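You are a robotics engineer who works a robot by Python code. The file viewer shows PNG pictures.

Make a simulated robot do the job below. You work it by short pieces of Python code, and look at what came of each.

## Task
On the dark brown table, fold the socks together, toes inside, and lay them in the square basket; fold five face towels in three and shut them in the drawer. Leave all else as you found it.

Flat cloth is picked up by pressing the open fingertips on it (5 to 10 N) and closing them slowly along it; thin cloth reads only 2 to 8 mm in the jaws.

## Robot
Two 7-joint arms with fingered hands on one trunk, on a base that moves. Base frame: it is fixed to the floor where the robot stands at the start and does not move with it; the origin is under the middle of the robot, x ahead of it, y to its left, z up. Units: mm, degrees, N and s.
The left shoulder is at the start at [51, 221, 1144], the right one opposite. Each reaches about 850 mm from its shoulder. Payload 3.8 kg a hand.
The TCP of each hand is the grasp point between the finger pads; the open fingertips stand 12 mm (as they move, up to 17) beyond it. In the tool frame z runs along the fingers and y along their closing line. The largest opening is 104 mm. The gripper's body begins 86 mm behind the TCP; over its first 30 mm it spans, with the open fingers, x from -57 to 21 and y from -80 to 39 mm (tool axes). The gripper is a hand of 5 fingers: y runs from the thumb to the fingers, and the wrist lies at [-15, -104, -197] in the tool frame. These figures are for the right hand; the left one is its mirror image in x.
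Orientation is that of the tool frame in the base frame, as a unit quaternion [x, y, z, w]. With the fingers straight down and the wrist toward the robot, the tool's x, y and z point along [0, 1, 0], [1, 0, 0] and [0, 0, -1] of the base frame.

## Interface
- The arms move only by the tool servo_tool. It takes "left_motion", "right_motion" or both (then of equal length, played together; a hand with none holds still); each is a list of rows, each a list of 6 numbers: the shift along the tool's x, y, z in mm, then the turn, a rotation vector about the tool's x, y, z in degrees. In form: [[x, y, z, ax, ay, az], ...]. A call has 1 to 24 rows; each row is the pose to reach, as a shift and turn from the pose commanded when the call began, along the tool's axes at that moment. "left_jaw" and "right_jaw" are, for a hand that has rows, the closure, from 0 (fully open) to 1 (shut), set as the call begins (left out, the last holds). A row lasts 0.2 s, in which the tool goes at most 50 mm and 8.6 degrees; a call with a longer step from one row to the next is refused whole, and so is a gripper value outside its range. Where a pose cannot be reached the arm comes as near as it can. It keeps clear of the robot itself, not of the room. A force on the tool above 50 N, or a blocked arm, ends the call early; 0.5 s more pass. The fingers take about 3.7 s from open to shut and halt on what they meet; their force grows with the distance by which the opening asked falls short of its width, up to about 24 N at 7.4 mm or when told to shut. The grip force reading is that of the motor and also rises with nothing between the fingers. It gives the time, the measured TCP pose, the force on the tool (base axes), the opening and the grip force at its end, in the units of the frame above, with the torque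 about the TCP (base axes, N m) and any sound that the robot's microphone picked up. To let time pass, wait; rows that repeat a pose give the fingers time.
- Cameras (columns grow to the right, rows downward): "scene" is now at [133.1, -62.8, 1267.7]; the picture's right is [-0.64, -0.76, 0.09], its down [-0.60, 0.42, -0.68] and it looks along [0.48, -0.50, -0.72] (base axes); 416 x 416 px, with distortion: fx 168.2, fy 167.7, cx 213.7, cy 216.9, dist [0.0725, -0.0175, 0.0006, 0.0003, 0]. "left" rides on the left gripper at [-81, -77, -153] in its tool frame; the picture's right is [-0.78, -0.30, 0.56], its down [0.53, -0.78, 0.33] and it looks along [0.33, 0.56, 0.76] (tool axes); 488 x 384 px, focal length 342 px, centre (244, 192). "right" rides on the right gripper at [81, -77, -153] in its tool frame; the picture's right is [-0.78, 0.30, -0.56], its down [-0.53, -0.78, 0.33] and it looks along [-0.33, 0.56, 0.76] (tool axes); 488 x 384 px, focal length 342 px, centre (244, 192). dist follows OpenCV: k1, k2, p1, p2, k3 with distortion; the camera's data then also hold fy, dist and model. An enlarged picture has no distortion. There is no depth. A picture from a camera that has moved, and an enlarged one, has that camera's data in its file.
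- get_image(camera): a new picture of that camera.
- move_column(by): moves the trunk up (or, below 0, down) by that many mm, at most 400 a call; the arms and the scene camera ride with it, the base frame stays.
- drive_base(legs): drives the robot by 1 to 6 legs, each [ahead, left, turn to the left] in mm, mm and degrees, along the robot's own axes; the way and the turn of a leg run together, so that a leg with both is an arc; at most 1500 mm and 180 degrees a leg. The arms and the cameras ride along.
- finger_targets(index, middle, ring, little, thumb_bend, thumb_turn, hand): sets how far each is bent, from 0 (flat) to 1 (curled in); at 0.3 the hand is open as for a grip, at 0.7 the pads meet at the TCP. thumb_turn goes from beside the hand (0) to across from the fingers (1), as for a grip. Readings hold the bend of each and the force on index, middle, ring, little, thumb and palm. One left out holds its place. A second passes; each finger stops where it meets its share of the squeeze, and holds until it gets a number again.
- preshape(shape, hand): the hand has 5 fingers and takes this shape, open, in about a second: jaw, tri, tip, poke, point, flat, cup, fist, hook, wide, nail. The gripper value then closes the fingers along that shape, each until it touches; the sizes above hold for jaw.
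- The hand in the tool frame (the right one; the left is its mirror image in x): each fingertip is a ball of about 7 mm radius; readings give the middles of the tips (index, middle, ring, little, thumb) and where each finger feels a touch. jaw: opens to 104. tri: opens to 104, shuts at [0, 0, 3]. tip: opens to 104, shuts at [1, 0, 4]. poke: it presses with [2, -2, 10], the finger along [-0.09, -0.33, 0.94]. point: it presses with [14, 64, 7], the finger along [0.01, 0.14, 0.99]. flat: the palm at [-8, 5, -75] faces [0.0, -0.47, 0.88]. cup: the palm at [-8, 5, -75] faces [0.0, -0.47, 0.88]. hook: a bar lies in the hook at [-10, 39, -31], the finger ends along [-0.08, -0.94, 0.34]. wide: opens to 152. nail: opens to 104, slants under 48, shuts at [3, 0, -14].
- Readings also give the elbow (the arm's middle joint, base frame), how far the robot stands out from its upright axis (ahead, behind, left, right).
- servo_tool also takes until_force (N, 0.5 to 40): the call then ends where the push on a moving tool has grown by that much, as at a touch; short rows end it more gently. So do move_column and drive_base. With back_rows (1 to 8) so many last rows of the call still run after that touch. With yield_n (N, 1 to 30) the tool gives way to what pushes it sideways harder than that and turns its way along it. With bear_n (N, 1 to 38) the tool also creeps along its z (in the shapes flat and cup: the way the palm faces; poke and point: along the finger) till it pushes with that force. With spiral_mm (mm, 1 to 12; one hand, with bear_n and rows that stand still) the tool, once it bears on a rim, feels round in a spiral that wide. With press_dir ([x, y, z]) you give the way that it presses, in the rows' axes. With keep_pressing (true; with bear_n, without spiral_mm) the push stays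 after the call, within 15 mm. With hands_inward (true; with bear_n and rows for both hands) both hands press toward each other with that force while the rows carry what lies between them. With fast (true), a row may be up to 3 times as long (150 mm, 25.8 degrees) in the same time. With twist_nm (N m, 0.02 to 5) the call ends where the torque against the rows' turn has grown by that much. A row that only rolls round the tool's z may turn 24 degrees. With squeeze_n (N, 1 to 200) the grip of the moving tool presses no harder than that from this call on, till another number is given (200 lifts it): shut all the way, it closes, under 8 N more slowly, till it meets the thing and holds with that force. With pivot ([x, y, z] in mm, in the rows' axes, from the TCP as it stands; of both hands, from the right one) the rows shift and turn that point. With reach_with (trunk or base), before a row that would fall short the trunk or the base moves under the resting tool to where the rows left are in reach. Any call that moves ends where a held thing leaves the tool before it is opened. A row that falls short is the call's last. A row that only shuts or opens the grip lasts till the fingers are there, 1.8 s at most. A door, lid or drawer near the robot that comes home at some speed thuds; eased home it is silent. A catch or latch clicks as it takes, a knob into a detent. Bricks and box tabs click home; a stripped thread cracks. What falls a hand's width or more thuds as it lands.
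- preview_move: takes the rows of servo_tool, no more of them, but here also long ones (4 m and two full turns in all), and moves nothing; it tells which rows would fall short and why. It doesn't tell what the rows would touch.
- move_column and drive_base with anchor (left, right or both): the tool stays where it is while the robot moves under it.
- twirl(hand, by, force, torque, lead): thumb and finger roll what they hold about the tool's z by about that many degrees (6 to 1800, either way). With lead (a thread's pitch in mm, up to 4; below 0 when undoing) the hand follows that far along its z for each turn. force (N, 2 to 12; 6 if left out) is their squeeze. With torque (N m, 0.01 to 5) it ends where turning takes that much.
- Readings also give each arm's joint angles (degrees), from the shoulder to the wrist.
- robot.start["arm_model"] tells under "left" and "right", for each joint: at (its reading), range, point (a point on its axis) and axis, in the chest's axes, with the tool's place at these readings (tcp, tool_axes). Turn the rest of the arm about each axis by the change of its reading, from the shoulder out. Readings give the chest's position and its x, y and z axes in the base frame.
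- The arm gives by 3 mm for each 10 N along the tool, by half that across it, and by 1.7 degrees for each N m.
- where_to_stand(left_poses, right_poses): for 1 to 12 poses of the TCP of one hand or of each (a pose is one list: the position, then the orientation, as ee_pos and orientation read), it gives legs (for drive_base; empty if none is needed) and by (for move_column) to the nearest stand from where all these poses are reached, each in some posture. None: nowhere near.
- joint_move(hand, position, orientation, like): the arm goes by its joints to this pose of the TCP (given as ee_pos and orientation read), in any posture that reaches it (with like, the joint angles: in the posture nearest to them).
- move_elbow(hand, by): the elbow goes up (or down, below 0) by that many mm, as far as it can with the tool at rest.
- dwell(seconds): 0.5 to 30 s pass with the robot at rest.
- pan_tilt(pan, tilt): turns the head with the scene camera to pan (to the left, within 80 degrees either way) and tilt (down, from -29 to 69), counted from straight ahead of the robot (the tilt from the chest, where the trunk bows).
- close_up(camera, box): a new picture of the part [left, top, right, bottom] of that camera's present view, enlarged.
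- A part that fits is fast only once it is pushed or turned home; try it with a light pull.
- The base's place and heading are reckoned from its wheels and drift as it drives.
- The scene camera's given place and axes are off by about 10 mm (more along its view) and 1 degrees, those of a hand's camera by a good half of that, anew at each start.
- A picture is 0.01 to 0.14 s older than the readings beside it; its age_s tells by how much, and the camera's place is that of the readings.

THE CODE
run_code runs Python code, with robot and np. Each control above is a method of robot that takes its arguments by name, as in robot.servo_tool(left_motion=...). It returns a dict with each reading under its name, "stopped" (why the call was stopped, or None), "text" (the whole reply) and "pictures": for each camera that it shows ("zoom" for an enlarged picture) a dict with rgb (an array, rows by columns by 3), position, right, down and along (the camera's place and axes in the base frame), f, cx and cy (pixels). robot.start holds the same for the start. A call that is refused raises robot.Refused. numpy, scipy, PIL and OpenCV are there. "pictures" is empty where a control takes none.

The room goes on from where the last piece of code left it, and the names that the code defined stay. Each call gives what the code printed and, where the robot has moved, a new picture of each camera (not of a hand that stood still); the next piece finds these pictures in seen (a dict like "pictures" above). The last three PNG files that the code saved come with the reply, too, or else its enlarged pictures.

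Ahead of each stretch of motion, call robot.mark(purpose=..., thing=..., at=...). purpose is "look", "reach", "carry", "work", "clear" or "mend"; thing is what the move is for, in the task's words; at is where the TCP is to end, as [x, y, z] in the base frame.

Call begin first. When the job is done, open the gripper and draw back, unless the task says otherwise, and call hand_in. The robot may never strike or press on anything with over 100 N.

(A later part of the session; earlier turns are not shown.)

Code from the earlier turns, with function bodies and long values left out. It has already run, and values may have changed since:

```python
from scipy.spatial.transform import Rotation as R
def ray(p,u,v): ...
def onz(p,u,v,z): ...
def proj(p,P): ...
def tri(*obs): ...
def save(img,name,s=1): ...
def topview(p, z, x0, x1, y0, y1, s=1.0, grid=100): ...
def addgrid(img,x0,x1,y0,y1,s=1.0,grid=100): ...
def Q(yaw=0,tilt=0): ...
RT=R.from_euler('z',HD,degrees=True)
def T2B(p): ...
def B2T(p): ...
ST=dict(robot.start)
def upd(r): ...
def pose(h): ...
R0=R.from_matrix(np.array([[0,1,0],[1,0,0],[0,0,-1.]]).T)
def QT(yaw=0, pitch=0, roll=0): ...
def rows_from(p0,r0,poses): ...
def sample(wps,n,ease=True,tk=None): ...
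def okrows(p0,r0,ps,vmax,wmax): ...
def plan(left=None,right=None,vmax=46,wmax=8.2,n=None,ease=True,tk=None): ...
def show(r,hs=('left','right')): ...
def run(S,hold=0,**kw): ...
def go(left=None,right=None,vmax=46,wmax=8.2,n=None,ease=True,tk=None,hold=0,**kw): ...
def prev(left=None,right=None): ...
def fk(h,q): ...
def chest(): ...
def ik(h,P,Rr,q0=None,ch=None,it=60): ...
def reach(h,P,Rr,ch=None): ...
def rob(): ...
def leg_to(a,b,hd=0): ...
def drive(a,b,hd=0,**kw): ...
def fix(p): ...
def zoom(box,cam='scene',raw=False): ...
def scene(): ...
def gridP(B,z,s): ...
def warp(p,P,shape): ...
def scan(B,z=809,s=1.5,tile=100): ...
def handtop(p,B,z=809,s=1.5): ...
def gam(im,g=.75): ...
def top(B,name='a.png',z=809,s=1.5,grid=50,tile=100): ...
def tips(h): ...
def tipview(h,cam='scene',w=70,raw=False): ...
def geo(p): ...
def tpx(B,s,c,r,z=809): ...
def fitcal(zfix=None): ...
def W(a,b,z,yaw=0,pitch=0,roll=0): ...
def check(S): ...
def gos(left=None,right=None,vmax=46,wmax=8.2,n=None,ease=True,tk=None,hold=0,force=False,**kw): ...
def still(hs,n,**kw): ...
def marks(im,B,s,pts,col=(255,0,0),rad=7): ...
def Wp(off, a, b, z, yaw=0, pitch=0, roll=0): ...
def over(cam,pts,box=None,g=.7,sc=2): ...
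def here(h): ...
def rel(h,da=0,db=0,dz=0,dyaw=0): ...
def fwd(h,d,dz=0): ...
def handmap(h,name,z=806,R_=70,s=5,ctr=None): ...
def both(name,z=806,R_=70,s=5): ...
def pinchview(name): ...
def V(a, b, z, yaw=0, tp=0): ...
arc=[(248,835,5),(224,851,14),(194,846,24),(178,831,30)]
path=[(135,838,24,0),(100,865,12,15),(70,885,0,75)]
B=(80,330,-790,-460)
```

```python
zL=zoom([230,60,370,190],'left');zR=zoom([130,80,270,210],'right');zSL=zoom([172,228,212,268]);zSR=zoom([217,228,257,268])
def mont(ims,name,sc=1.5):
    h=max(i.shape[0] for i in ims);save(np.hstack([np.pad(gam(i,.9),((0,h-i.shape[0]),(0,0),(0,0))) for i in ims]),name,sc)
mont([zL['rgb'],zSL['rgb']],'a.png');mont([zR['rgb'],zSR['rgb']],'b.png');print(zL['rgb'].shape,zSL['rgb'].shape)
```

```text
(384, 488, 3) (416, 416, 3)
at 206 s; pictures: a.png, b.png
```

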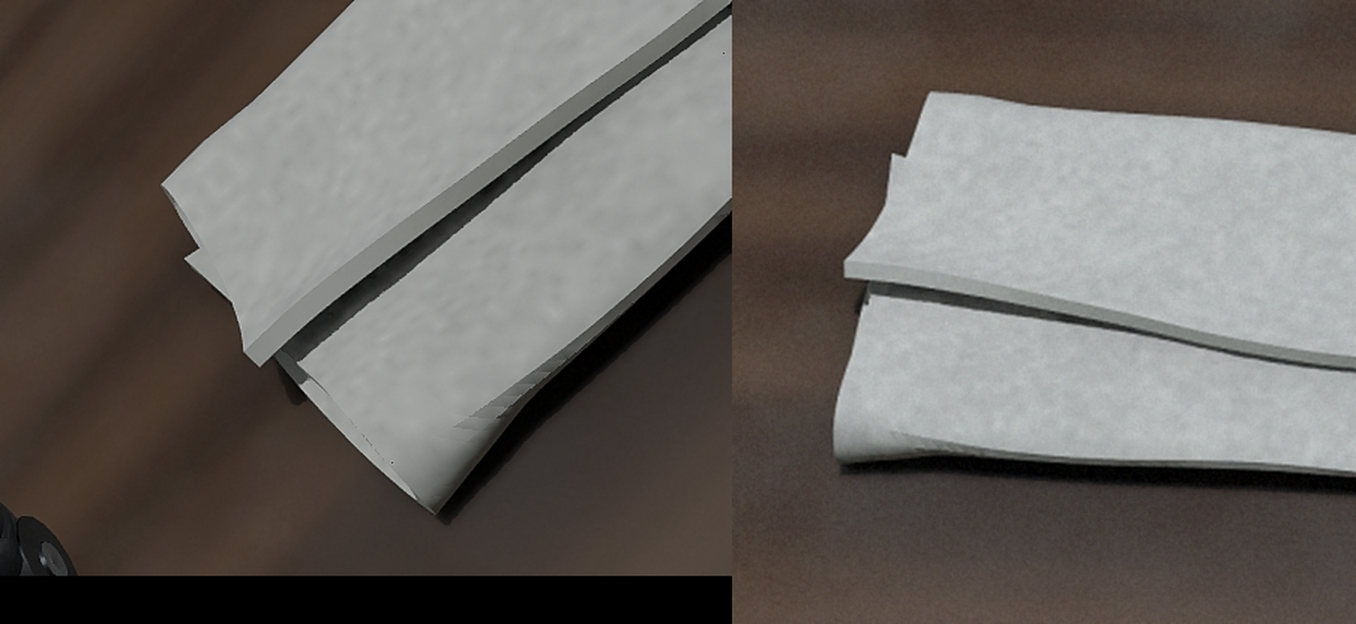

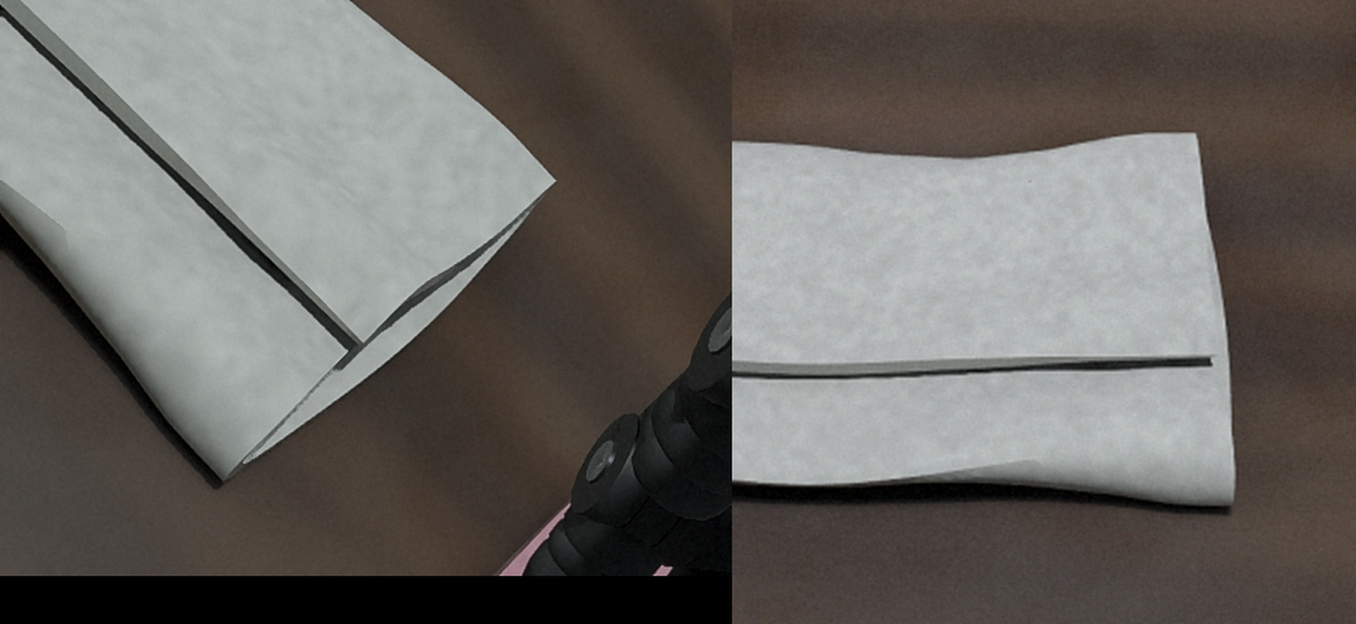

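```python
def tm(z1,z2,p1,p2,sc=1.5):
    X,e=tri((z1,p1[0]/sc,p1[1]/sc),(z2,(p2[0]-488*sc)/sc,p2[1]/sc));return B2T(X),round(e[0],1)
for nm,a,b in[('L far fold',(163,185),(930,94)),('L first flap corner',(186,259),(893,155)),('L top corner',(245,349),(845,262)),('L near fold',(437,513),(838,458))]: print(nm,tm(zL,zSL,a,b))
for nm,a,b in[('R far fold',(555,181),(1196,133)),('R top corner',(361,343),(1213,355)),('R near fold',(225,482),(1232,503))]: print(nm,tm(zR,zSR,a,b))
```

```text
L far fold (array([ 219.9, -514.7,  821.4]), 0.1)
L first flap corner (array([ 203.4, -506.9,  818.1]), 0.3)
L top corner (array([ 162.9, -502.2,  830.8]), 0.6)
L near fold (array([ 121.7, -503.9,  811.9]), 0.2)
R far fold (array([ 201.2, -755.1,  828. ]), 1.1)
R top corner (array([ 139.6, -751.4,  824.7]), 0.8)
R near fold (array([ 106. , -752.3,  815.8]), 1.1)
at 206 s; pictures: none, as the robot has not moved
```

```python
z=zoom([280,270,416,416]);save(gam(z['rgb'],.55),'a.png',2)
z2_=zoom([300,150,416,300]);save(gam(z2_['rgb'],.7),'b.png',2)
B=(-40,690,-1360,-740);im=top(B,'c.png',z=805,s=1.3,tile=80,grid=50)
print(ST['stands out'])
```

```text
[440.0, 390.0, 480.0, 560.0]
at 206 s; pictures: a.png, b.png, c.png
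```

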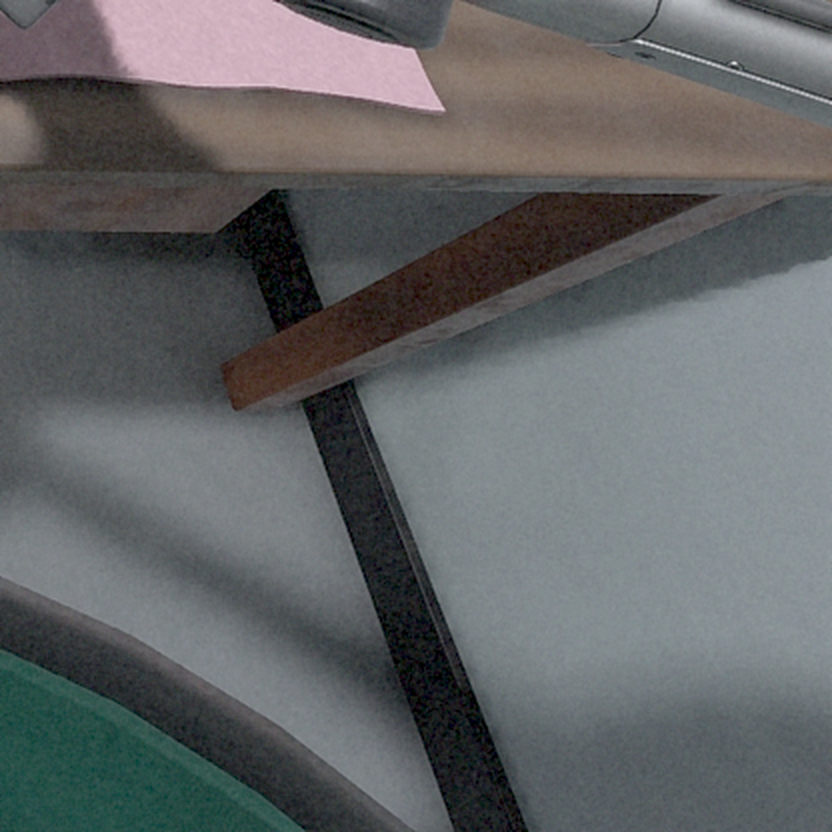

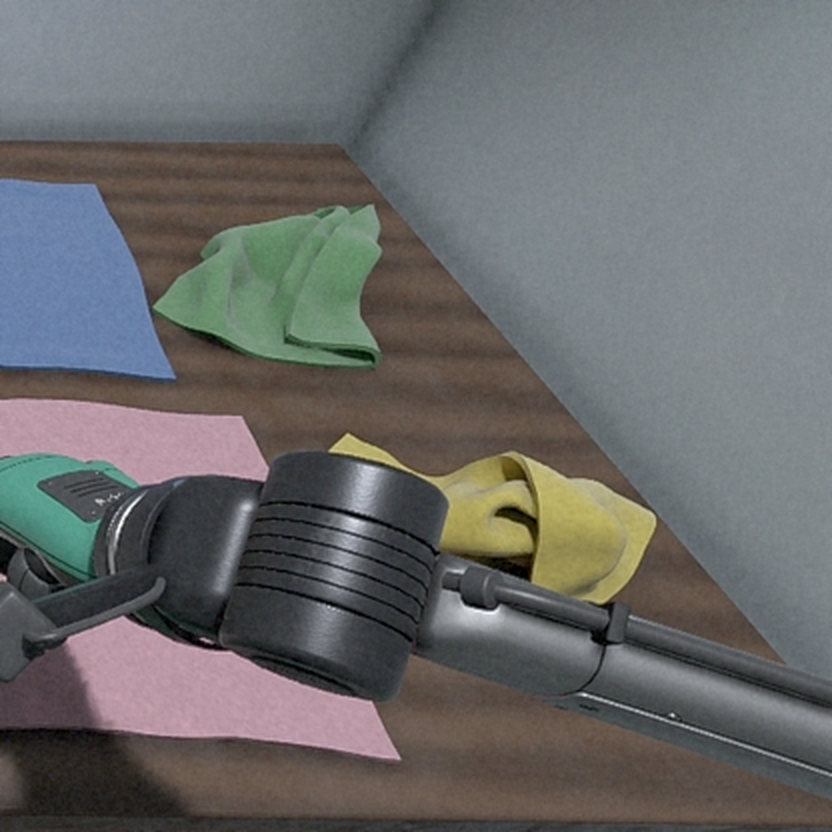

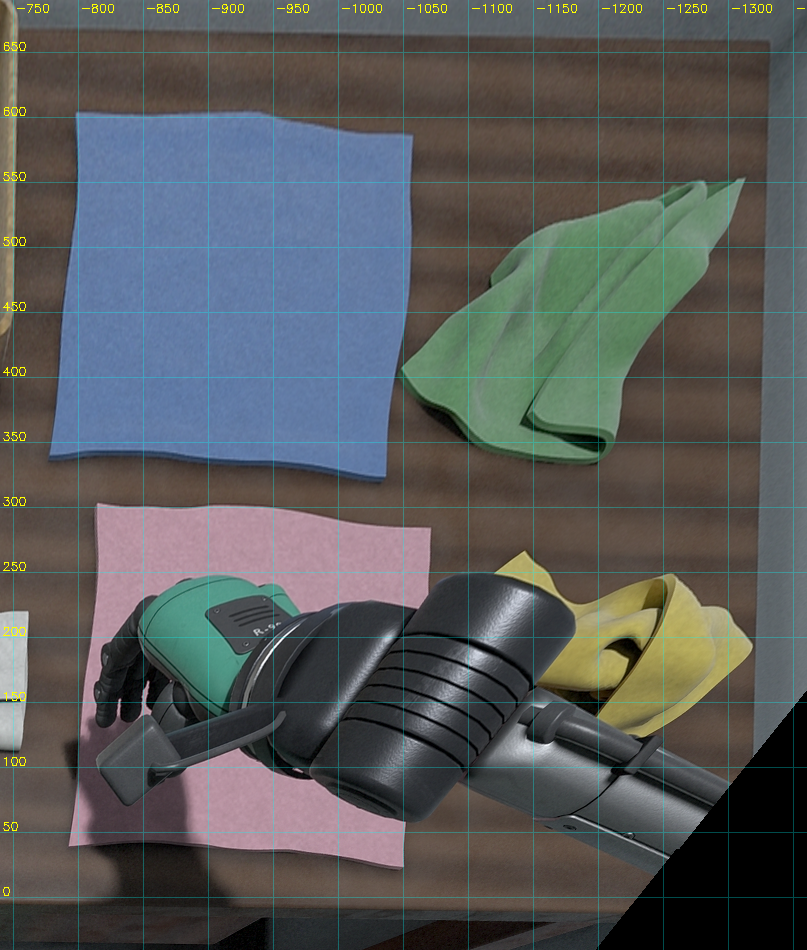

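```python
print('skirting floor',[B2T(onz(z,u/2,v/2,0)) for u,v in[(255,265),(305,410),(452,828)]])
print('leg foot',B2T(onz(z,236/2,408/2,0)),B2T(onz(z,222/2,367/2,0)))
print('drawer right bottom',B2T(onz(z,218/2,233/2,675)))
# elbow positions available for the pink grips with the robot at b=-850
def elbows(h,P,Rr,ch=None):
    out=[]
    for s in [[0,20,-30,125,5,-70,30],[10,35,-45,125,10,-70,45],[30,55,-65,130,13,-68,60],[0,10,-10,120,0,-70,10],[20,5,10,100,-10,-70,0],[30,0,-20,90,0,-70,20]]:
        q,e,el=ik(h,P,Rr,s,ch)
        if e<3: out.append(B2T(el).round())
    return out
print(elbows('right',*V(60,-810,816,15)))
print(elbows('right',*V(270,-810,816,15)))
```

```text
skirting floor [array([  164.5, -1352.7,    -0. ]), array([   20.4, -1347.8,     0. ]), array([ -288. , -1339.9,     0. ])]
leg foot [   22.5 -1272.6    -0. ] [   60.8 -1272.3     0. ]
drawer right bottom [   1.7 -973.   675. ]
[array([ -314., -1029.,   994.]), array([ -259., -1091.,  1058.]), array([ -212., -1112.,  1112.]), array([-349., -936.,  950.]), array([-358., -846.,  938.]), array([-341., -965.,  960.])]
[array([-139., -953.,  980.]), array([-123., -995., 1015.]), array([ -100., -1028.,  1066.]), array([-148., -901.,  958.]), array([-151., -850.,  951.]), array([-146., -915.,  963.])]
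at 206 s; pictures: none, as the robot has not moved
```

```python
robot.mark(purpose='reach',thing='pink face towel',at=list(T2B([70,-950,885])))
r=drive(-295,-765)
B=(-20,360,-1130,-740);im=top(B,'a.png',z=806,s=2,tile=90,grid=50)
save(addgrid(gam(handtop(robot.get_image(camera='right')['pictures']['right'],B,z=806,s=2)),*B,s=2,grid=50),'b.png')
```

```text
leg [   7.1 -141.6   -0.2] now [-295.7 -770.3    0. ] -0.09999999999999964
t 208.0 stopped None
  left T [  81.7 -590.   885.4] F [0.2, 0.2, 0.0] gap 28.1 gf 0.2 ff [0.0, 0.1, 0.0, 0.0, 0.0, 0.1] elb [-271.  -360.2  992.1] q [-5.0, 41.0, -13.3, 137.3, 24.4, -75.7, 23.6]
  right T [  76.7 -950.1  885.4] F [-0.3, 0.5, 0.0] gap 27.3 gf 0.1 ff [0.0, 0.0, 0.0, 0.0, 0.0, 0.1] elb [ -205.  -1261.1  1127. ] q [27.2, 72.9, -51.0, 138.3, 29.6, -60.6, 54.6]
at 208 s; pictures: scene, right, left, a.png, b.png
```

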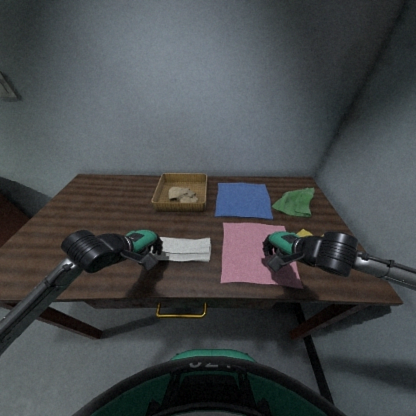

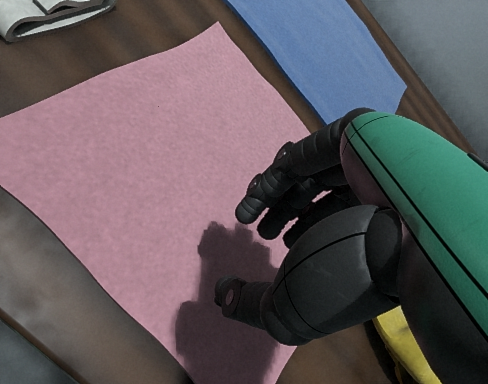

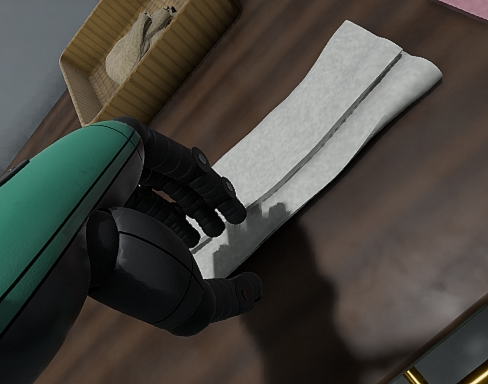

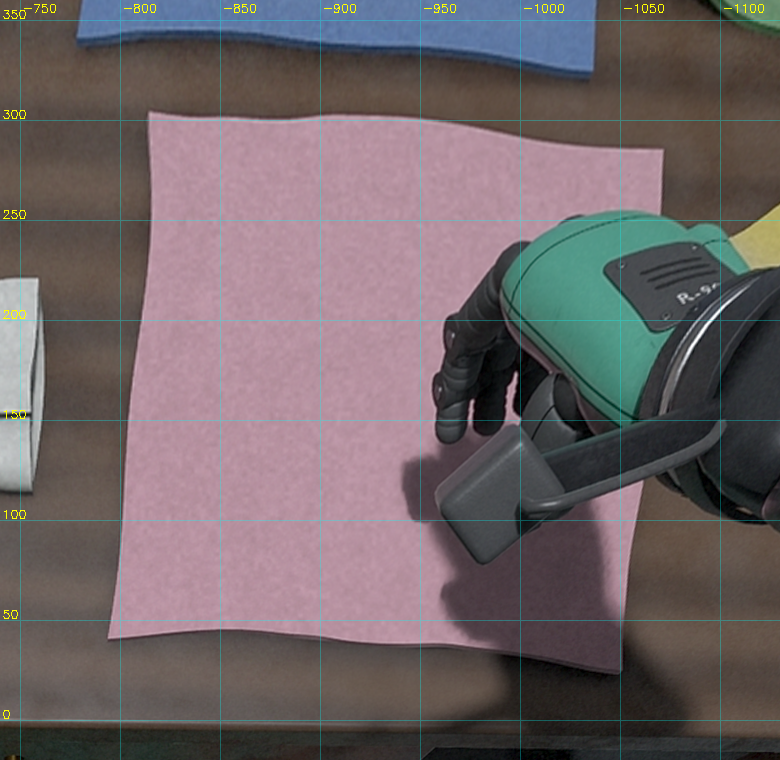

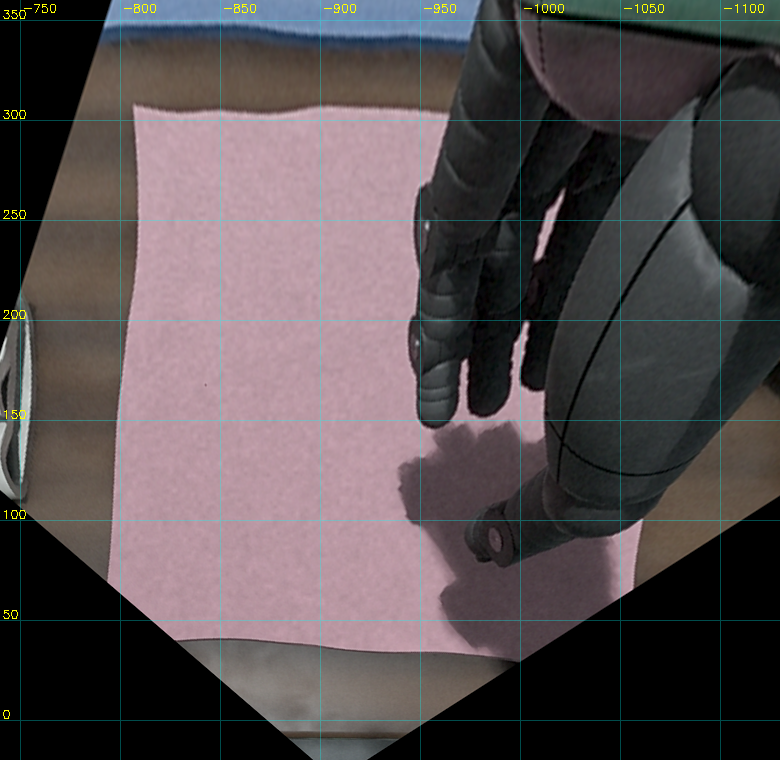

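```python
r=upd(robot.move_elbow(hand='right',by=-140));show(r,['right'])
class Tw:
    def __init__(s,L,Rr):
        s.L=np.array(L,float);s.R=np.array(Rr,float);u=s.L-s.R;s.w=np.linalg.norm(u);s.u=u/s.w
        s.n=np.array([s.u[1],-s.u[0]]);s.yaw=np.degrees(np.arctan2(s.n[1],s.n[0]))
    def P(s,h,d,inn,z,tp=0,yw=15):
        c,sg=(s.L,-1) if h=='left' else (s.R,1)
        p=c+s.n*d+sg*s.u*inn
        return (T2B([p[0],p[1],z]),RT*R.from_euler('z',s.yaw,degrees=True)*R.from_euler('y',-tp,degrees=True)*R.from_euler('z',sg*yw,degrees=True)*R0)
    def both(s,wps,yw=15): return {h:[s.P(h,*w,yw=yw) for w in wps] for h in('left','right')}
tw=Tw([42,-795],[25,-1050]);print(tw.yaw)
r=gos(left=[V(85,-740,880,-17),tw.P('left',24,26,830)],right=[V(68,-1000,872,13),tw.P('right',24,26,830)],vmax=36)
both('a.png')
```

```text
t 209.8 stopped None
  right T [  76.5 -950.1  885.2] F [-0.6, 0.5, 0.0] gap 27.3 gf 0.0 ff [0.0, 0.1, 0.0, 0.0, 0.1, 0.0] elb [ -283.3 -1166.9   985.9] q [-7.9, 38.6, -10.8, 138.3, 23.1, -76.2, 21.2]
-3.8140748342903543
t 212.0 stopped None
  left T [  63.8 -822.6  829.8] F [0.1, 0.2, 0.0] gap 28.1 gf 0.1 ff [0.0, 0.0, 0.0, 0.0, 0.0, 0.1] elb [-199.2 -507.8  934.9] q [13.5, 12.3, -53.5, 116.4, -7.0, -82.1, 37.4]
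  right T [   49.9 -1025.9   829.9] F [-0.4, 0.6, -0.1] gap 27.3 gf 0.0 ff [0.1, 0.0, 0.1, 0.1, 0.0, 0.1] elb [ -356.  -1181.7  1017.1] q [-27.9, 40.8, 4.6, 134.5, 27.4, -60.2, 15.4]
at 212 s; pictures: scene, right, left, a.png
```

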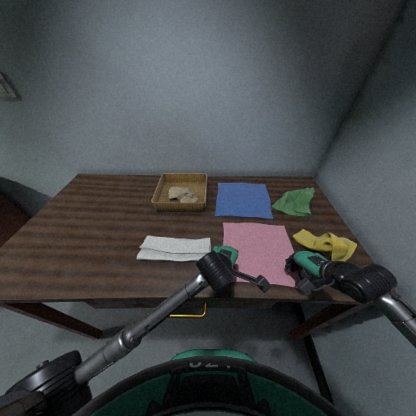

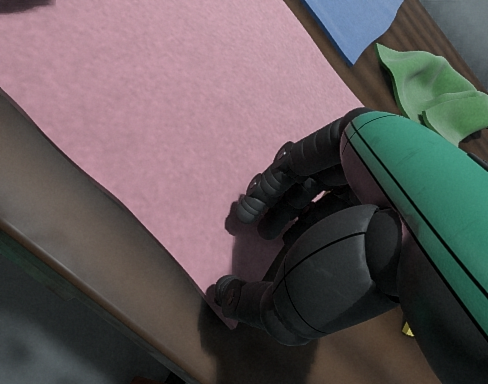

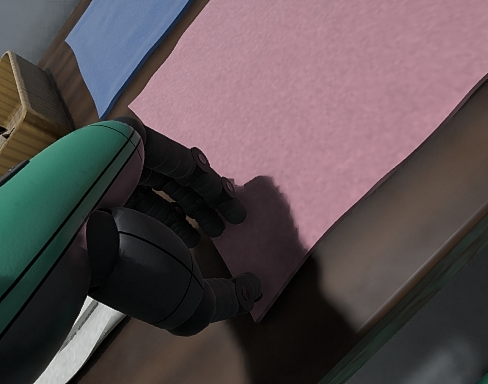

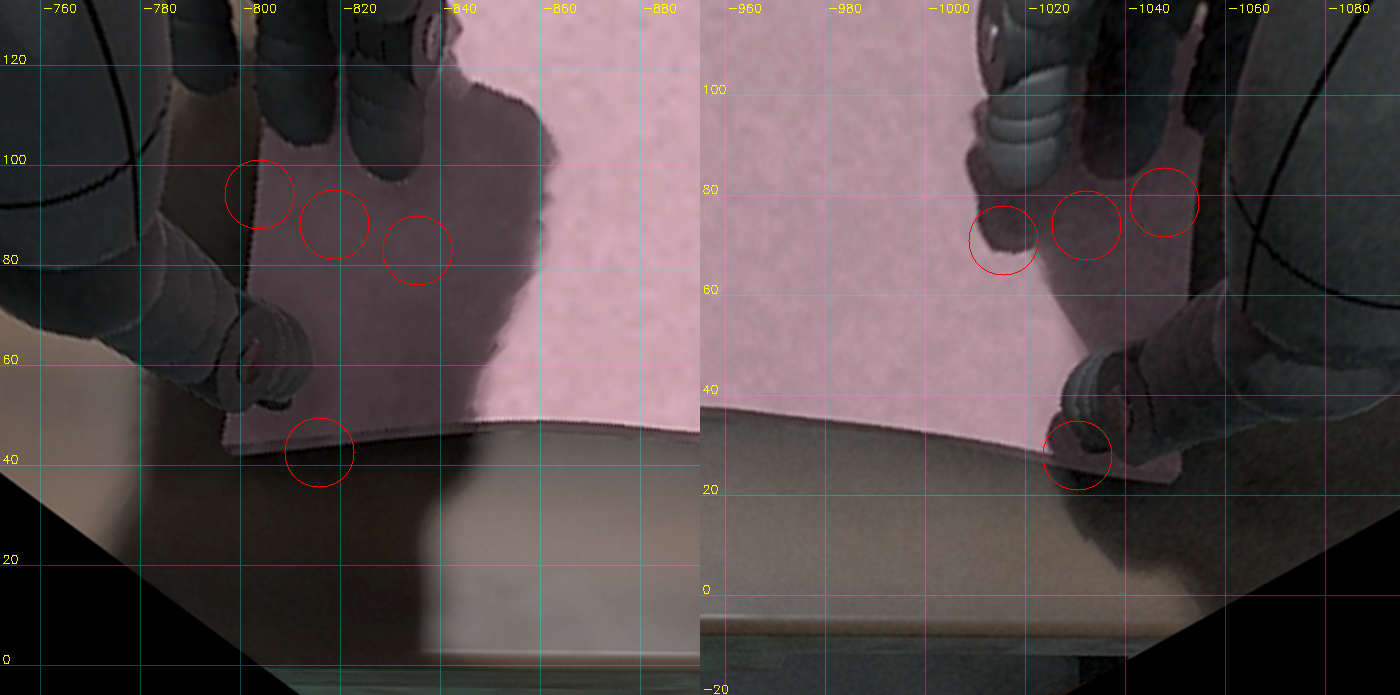

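```python
def pinch(tw,sg,d=24,inn=26,z=816,N=7):
    gos(**tw.both([(sg*d,inn,z)]),vmax=9)
    still(['left','right'],6,bear_n=N)
    return gos(left=[fwd('left',sg*13)],right=[fwd('right',sg*13)],n=6,ease=False,hold=2,bear_n=N,left_jaw=1.0,right_jaw=1.0)
def near_arc(tw,land=117,z=831):
    rr=(land-37)/2
    return gos(**tw.both([(37+.25*rr,25,815+.55*rr,-6),(37+.9*rr,24,815+.92*rr,-17),(37+1.65*rr,24,815+.78*rr,-29),(land,24,z,-36)]),vmax=16,wmax=4.5)
tw=Tw([47,-797],[26,-1050])
robot.mark(purpose='reach',thing='near corners of the pink face towel',at=list(tw.P('right',24,26,816)[0]))
r=pinch(tw,1)
pinchview('a.png')
robot.mark(purpose='work',thing='fold the pink face towel, near third',at=list(tw.P('right',117,24,831)[0]))
r=near_arc(tw)
pinchview('b.png')
save(over('scene',[],[205,195,315,305]),'c.png')
```

```text
t 213.5 stopped None
  left T [  68.3 -825.8  816.3] F [-0.2, 0.8, 1.8] gap 30.2 gf 0.2 ff [0.0, 0.1, 0.1, 0.0, 0.1, 0.0] elb [-198.8 -508.6  934.9] q [13.6, 12.1, -53.6, 113.6, -6.9, -79.4, 37.3]
  right T [   52.2 -1026.7   815.4] F [-0.4, 1.2, 1.5] gap 32.5 gf 1.1 ff [0.1, 0.0, 0.0, 0.1, 0.0, 0.0] elb [ -354.8 -1176.3  1012. ] q [-27.3, 39.6, 2.9, 132.3, 25.5, -58.7, 15.7]
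t 214.9 stopped None
  left T [  68.8 -826.1  815.1] F [-0.3, 1.0, 6.7] gap 30.7 gf 0.1 ff [0.1, 0.0, 0.0, 0.1, 0.0, 0.0] elb [-198.6 -509.8  935. ] q [13.6, 12.0, -53.9, 113.4, -7.4, -79.1, 37.4]
  right T [   53.  -1026.3   814.3] F [1.1, 0.5, 7.1] gap 24.4 gf 0.7 ff [0.1, 0.0, 0.0, 0.0, 0.0, 0.0] elb [ -355.1 -1175.3  1011. ] q [-27.2, 39.4, 2.7, 132.0, 25.1, -58.1, 15.7]
t 217.0 stopped None
  left T [  80.9 -830.6  815.5] F [-0.9, 1.3, 6.8] gap 0.0 gf 24.6 ff [0.0, 0.0, 0.0, 0.0, 0.0, 0.0] elb [-191.2 -516.4  936.1] q [15.2, 10.6, -53.2, 110.9, -6.5, -78.7, 36.7]
  right T [   65.  -1024.1   813.7] F [-1.9, 1.2, 8.3] gap 6.4 gf 24.1 ff [0.1, 0.0, 0.0, 0.1, 0.1, 0.1] elb [ -343.  -1174.9  1004.9] q [-23.6, 39.4, 0.8, 130.1, 25.3, -59.2, 15.7]
t 219.9 stopped None
  left T [ 161.9 -830.4  827.7] F [0.2, -0.3, -0.3] gap 0.0 gf 24.1 ff [0.0, 0.0, 0.0, 0.0, 0.0, 0.0] elb [ -43.5 -575.1 1027. ] q [49.4, -1.1, -49.1, 64.6, 39.2, -91.7, 27.5]
  right T [  144.6 -1035.9   827.4] F [-0.6, 0.7, -0.2] gap 0.0 gf 24.0 ff [0.0, 0.1, 0.0, 0.1, 0.0, 0.1] elb [ -140.4 -1146.8  1005. ] q [27.7, 34.7, -19.2, 88.5, 48.1, -98.0, 9.6]
at 220 s; pictures: scene, right, left, a.png, b.png, c.png
```

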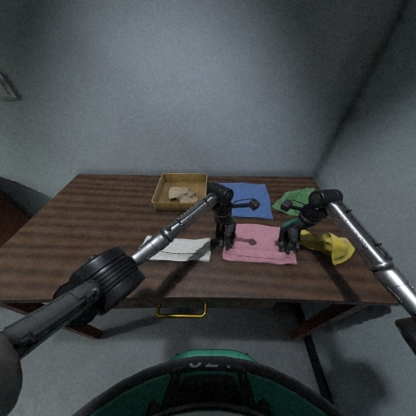

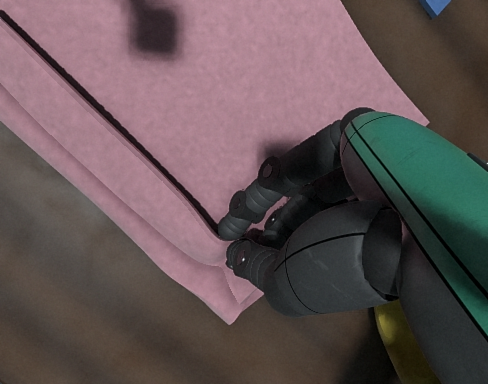

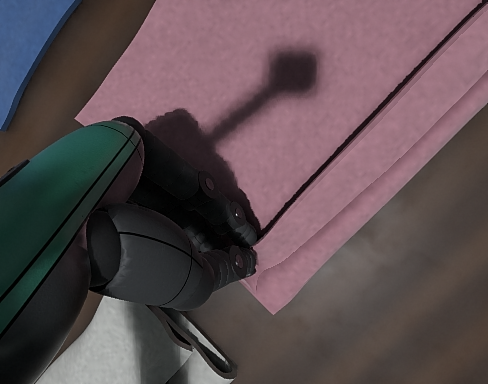

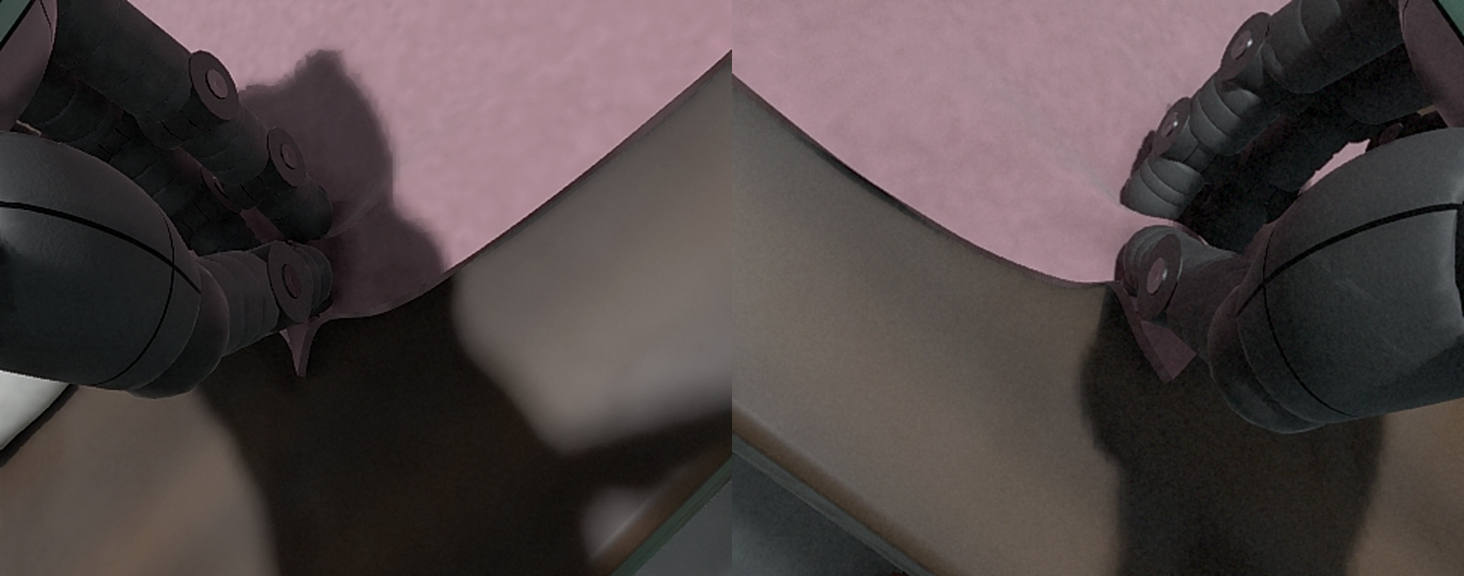

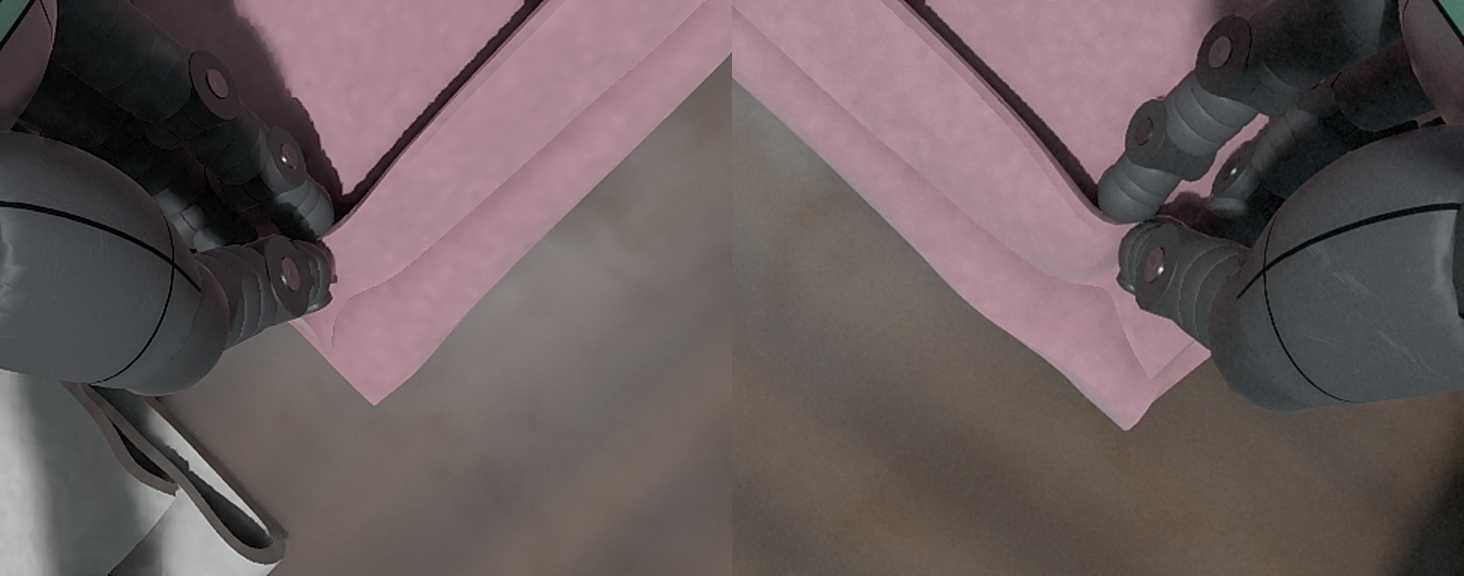

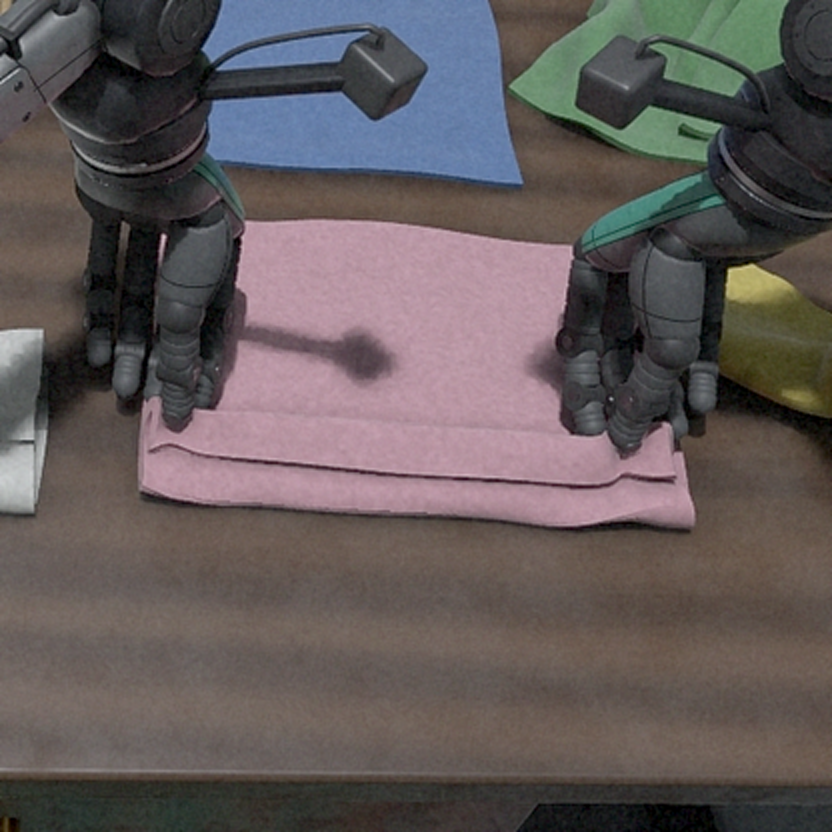

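```python
r=gos(**tw.both([(121,24,831,-36)]),n=4,ease=False,left_jaw=.8,right_jaw=.8)
pinchview('b.png')
save(over('scene',[],[205,195,315,305]),'c.png')
```

```text
t 221.2 stopped None
  left T [ 165.6 -830.7  830.9] F [0.1, 0.2, -0.1] gap 20.6 gf 0.0 ff [0.0, 0.0, 0.1, 0.0, 0.0, 0.0] elb [ -41.1 -576.7 1030. ] q [50.0, -1.4, -48.7, 63.9, 39.2, -91.9, 27.7]
  right T [  148.8 -1036.8   829.9] F [-0.9, 0.2, -0.7] gap 22.0 gf 6.9 ff [0.0, 0.0, 0.0, 0.0, 0.0, 0.1] elb [ -137.3 -1147.5  1006. ] q [28.4, 34.7, -19.3, 88.2, 48.1, -97.9, 9.0]
at 222 s; pictures: scene, right, left, b.png, c.png
```

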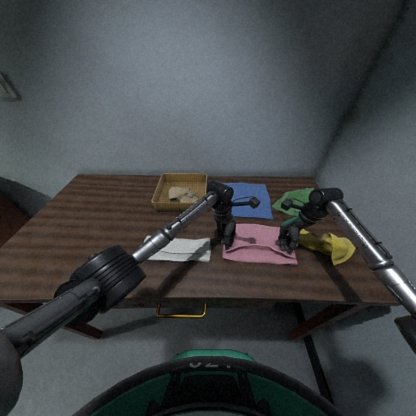

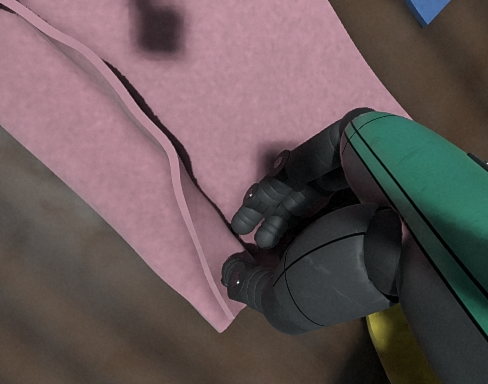

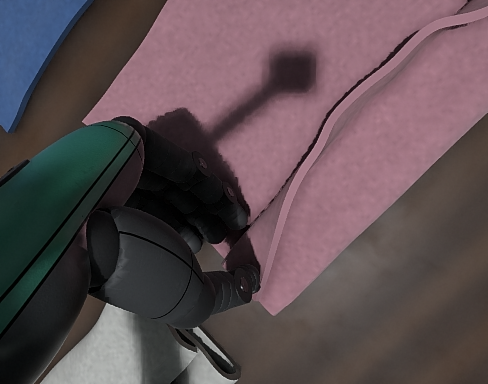

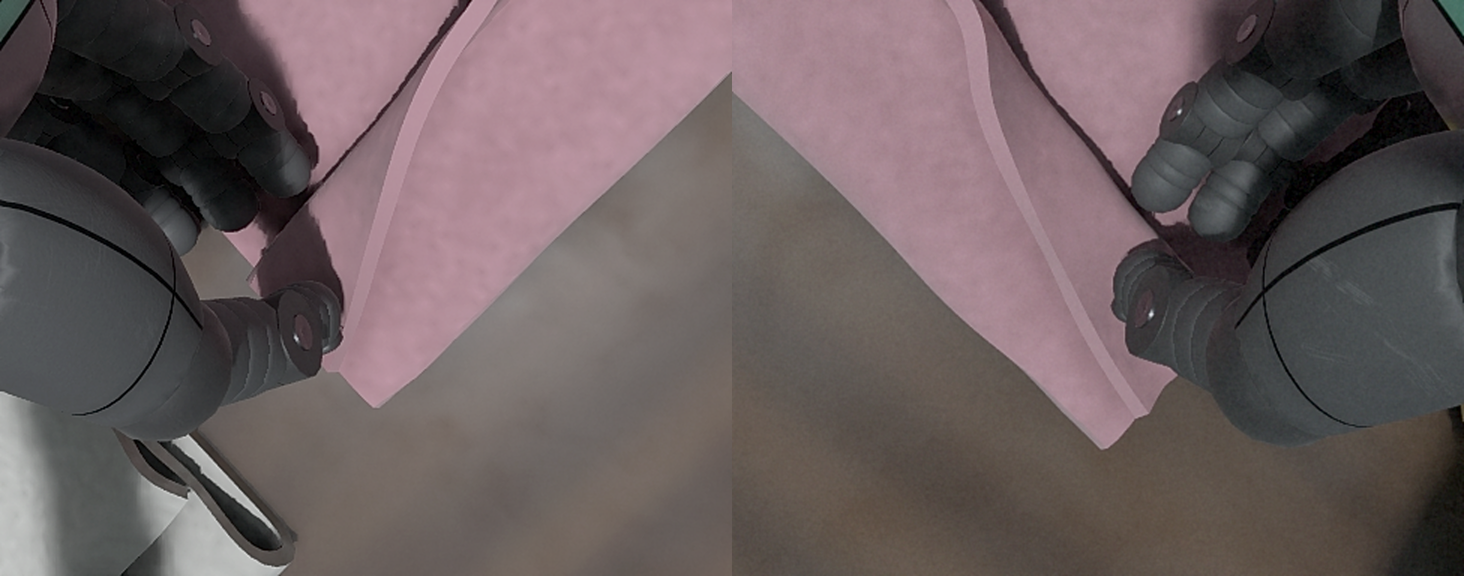

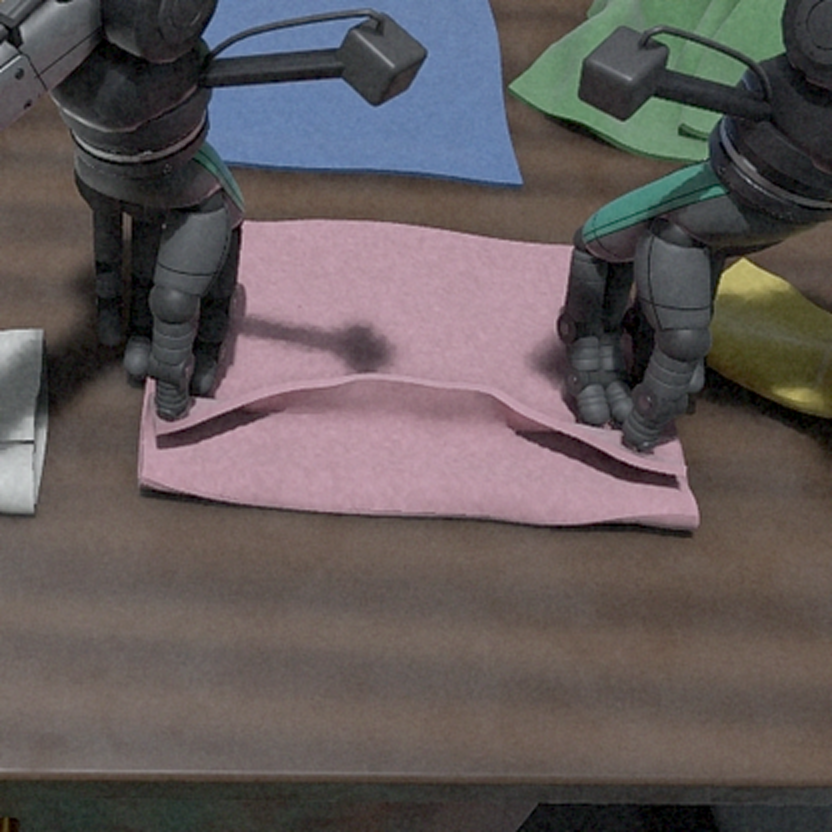

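```python
def sweep_to_far(tw,far,land=121):
    w={h:[tw.P(h,land+39,24,834,-32),tw.P(h,land+75,25,852,-16),far.P(h,-24,26,835,0)] for h in('left','right')}
    return gos(**w,vmax=18,wmax=5,left_jaw=.72,right_jaw=.72)
far=Tw([303,-817],[282,-1071])
robot.mark(purpose='reach',thing='far corners of the pink face towel',at=list(far.P('right',-24,26,816)[0]))
r=sweep_to_far(tw,far)
both('a.png')
B=(70,330,-1110,-770);im=top(B,'b.png',z=810,s=2.5,tile=90,grid=50)
```

```text
t 224.7 stopped None
  left T [ 277.5 -841.6  835.3] F [0.1, 0.1, 0.0] gap 27.3 gf 0.1 ff [0.1, 0.1, 0.0, 0.0, 0.0, 0.0] elb [ -35.  -545.8 1035.8] q [52.7, 5.3, -61.2, 69.5, 22.3, -62.4, 36.8]
  right T [  260.1 -1043.3   835.5] F [-0.8, 0.6, -0.1] gap 29.6 gf 0.0 ff [0.1, 0.1, 0.0, 0.1, 0.1, 0.0] elb [ -158.9 -1146.6   995. ] q [22.6, 34.3, -16.5, 92.7, 34.9, -64.1, 5.3]
at 225 s; pictures: scene, right, left, a.png, b.png
```

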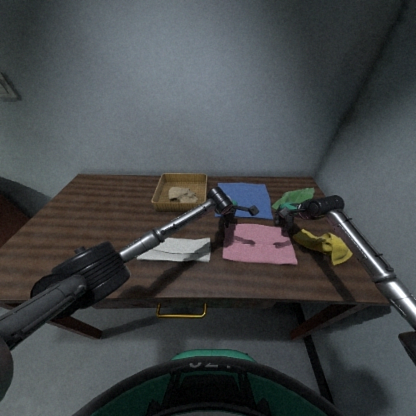

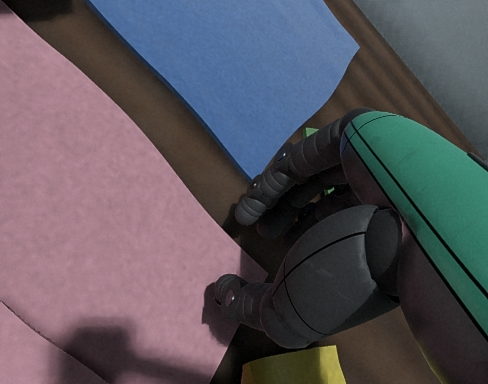

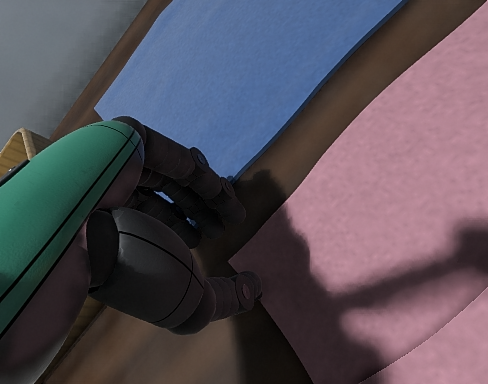

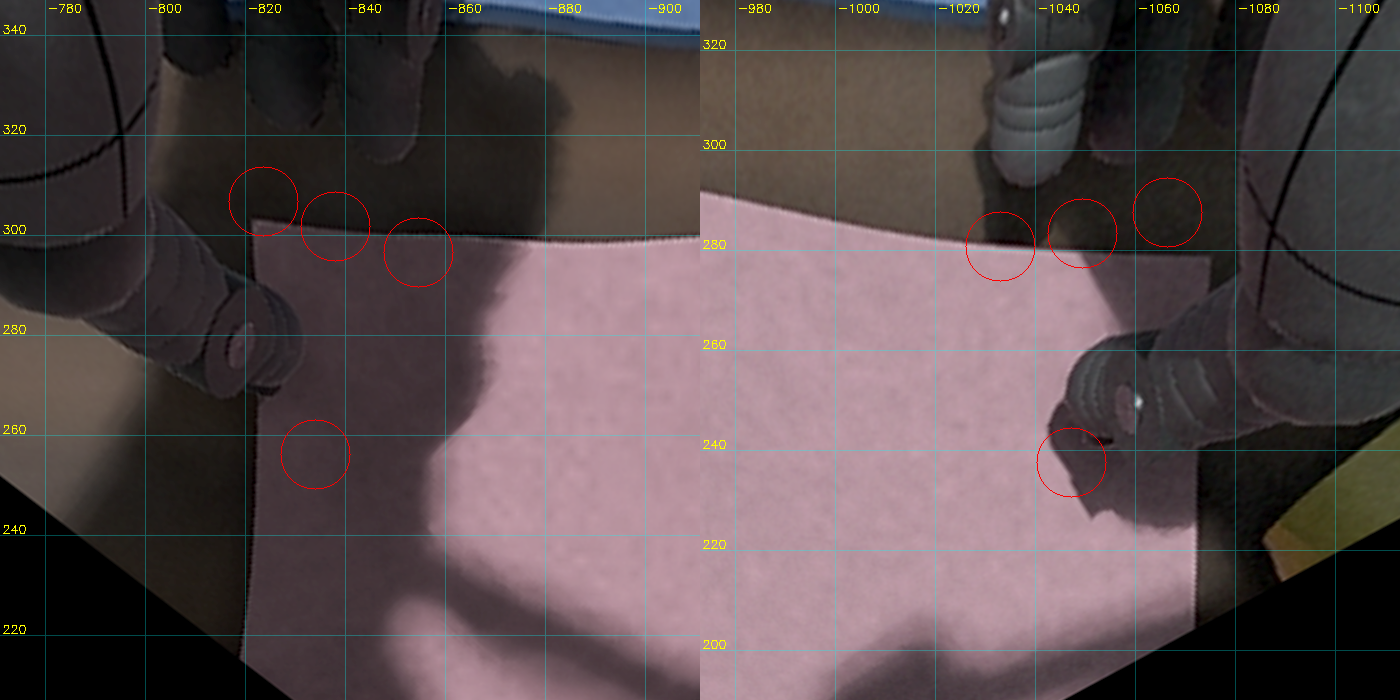

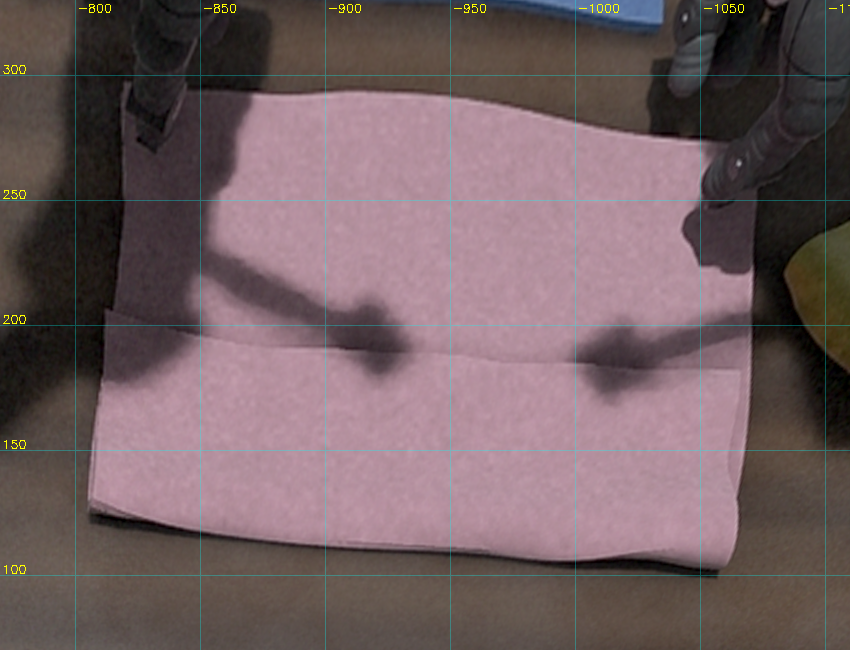

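```python
def far_arc(tw,land=131,z=834):
    rr=(land-37)/2
    return gos(**tw.both([(-37-.25*rr,25,815+.55*rr,5),(-37-.9*rr,24,815+.92*rr,14),(-37-1.65*rr,24,818+.76*rr,24),(-land,24,z,30)]),vmax=16,wmax=4.5)
far=Tw([301,-821],[277,-1074])
r=pinch(far,-1)
pinchview('a.png')
robot.mark(purpose='work',thing='fold the pink face towel, far third',at=list(far.P('right',-131,24,834)[0]))
r=far_arc(far)
pinchview('b.png')
save(over('scene',[],[205,195,315,305]),'c.png')
```

```text
t 225.6 stopped None
  left T [ 274.5 -844.7  815.7] F [0.2, 0.3, 0.8] gap 27.3 gf 0.2 ff [0.0, 0.0, 0.0, 0.0, 0.1, 0.1] elb [ -38.3 -550.6 1030.9] q [51.6, 4.3, -61.9, 67.0, 21.5, -59.8, 36.5]
  right T [  256.  -1045.9   816.6] F [-0.5, 0.9, 0.3] gap 29.6 gf 0.1 ff [0.0, 0.0, 0.0, 0.0, 0.1, 0.1] elb [ -167.2 -1145.2   990.1] q [20.5, 33.9, -16.6, 92.0, 32.8, -61.2, 6.1]
t 227.3 stopped None
  left T [ 274.1 -844.6  814.3] F [1.0, 0.6, 7.1] gap 28.7 gf 0.1 ff [0.1, 0.0, 0.0, 0.0, 0.0, 0.1] elb [ -39.1 -551.8 1031. ] q [51.5, 4.1, -61.9, 66.4, 21.4, -59.3, 36.4]
  right T [  256.  -1044.8   815.2] F [-1.1, 0.7, 7.7] gap 27.8 gf 0.1 ff [0.0, 0.0, 0.0, 0.0, 0.0, 0.0] elb [ -165.7 -1144.    989. ] q [20.7, 33.6, -16.8, 91.4, 32.7, -61.0, 6.0]
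t 229.3 stopped None
  left T [ 261.4 -841.7  814.7] F [-1.3, -2.1, 6.2] gap 0.0 gf 23.9 ff [0.0, 0.0, 0.1, 0.1, 0.0, 0.0] elb [ -45.5 -540.9 1023.9] q [49.7, 6.3, -62.0, 71.3, 20.3, -60.9, 37.8]
  right T [  242.9 -1045.8   815.7] F [1.4, 3.2, 5.8] gap 0.0 gf 23.9 ff [0.0, 0.1, 0.0, 0.0, 0.1, 0.0] elb [ -178.7 -1149.6   989. ] q [17.8, 35.0, -15.7, 94.8, 32.9, -61.0, 7.0]
t 231.6 stopped None
  left T [ 168.3 -831.   829.6] F [-0.7, -2.3, 0.3] gap 0.0 gf 24.3 ff [0.0, 0.0, 0.0, 0.1, 0.0, 0.0] elb [-129.6 -468.   971. ] q [30.7, 21.1, -72.3, 103.1, -29.7, -60.3, 65.3]
  right T [  147.9 -1038.1   830.3] F [1.1, 3.4, 0.9] gap 0.0 gf 23.9 ff [0.1, 0.1, 0.0, 0.0, 0.1, 0.1] elb [ -357.6 -1132.8   981.1] q [-23.9, 29.4, 0.3, 121.3, 4.7, -26.1, 15.2]
at 232 s; pictures: scene, right, left, a.png, b.png, c.png
```

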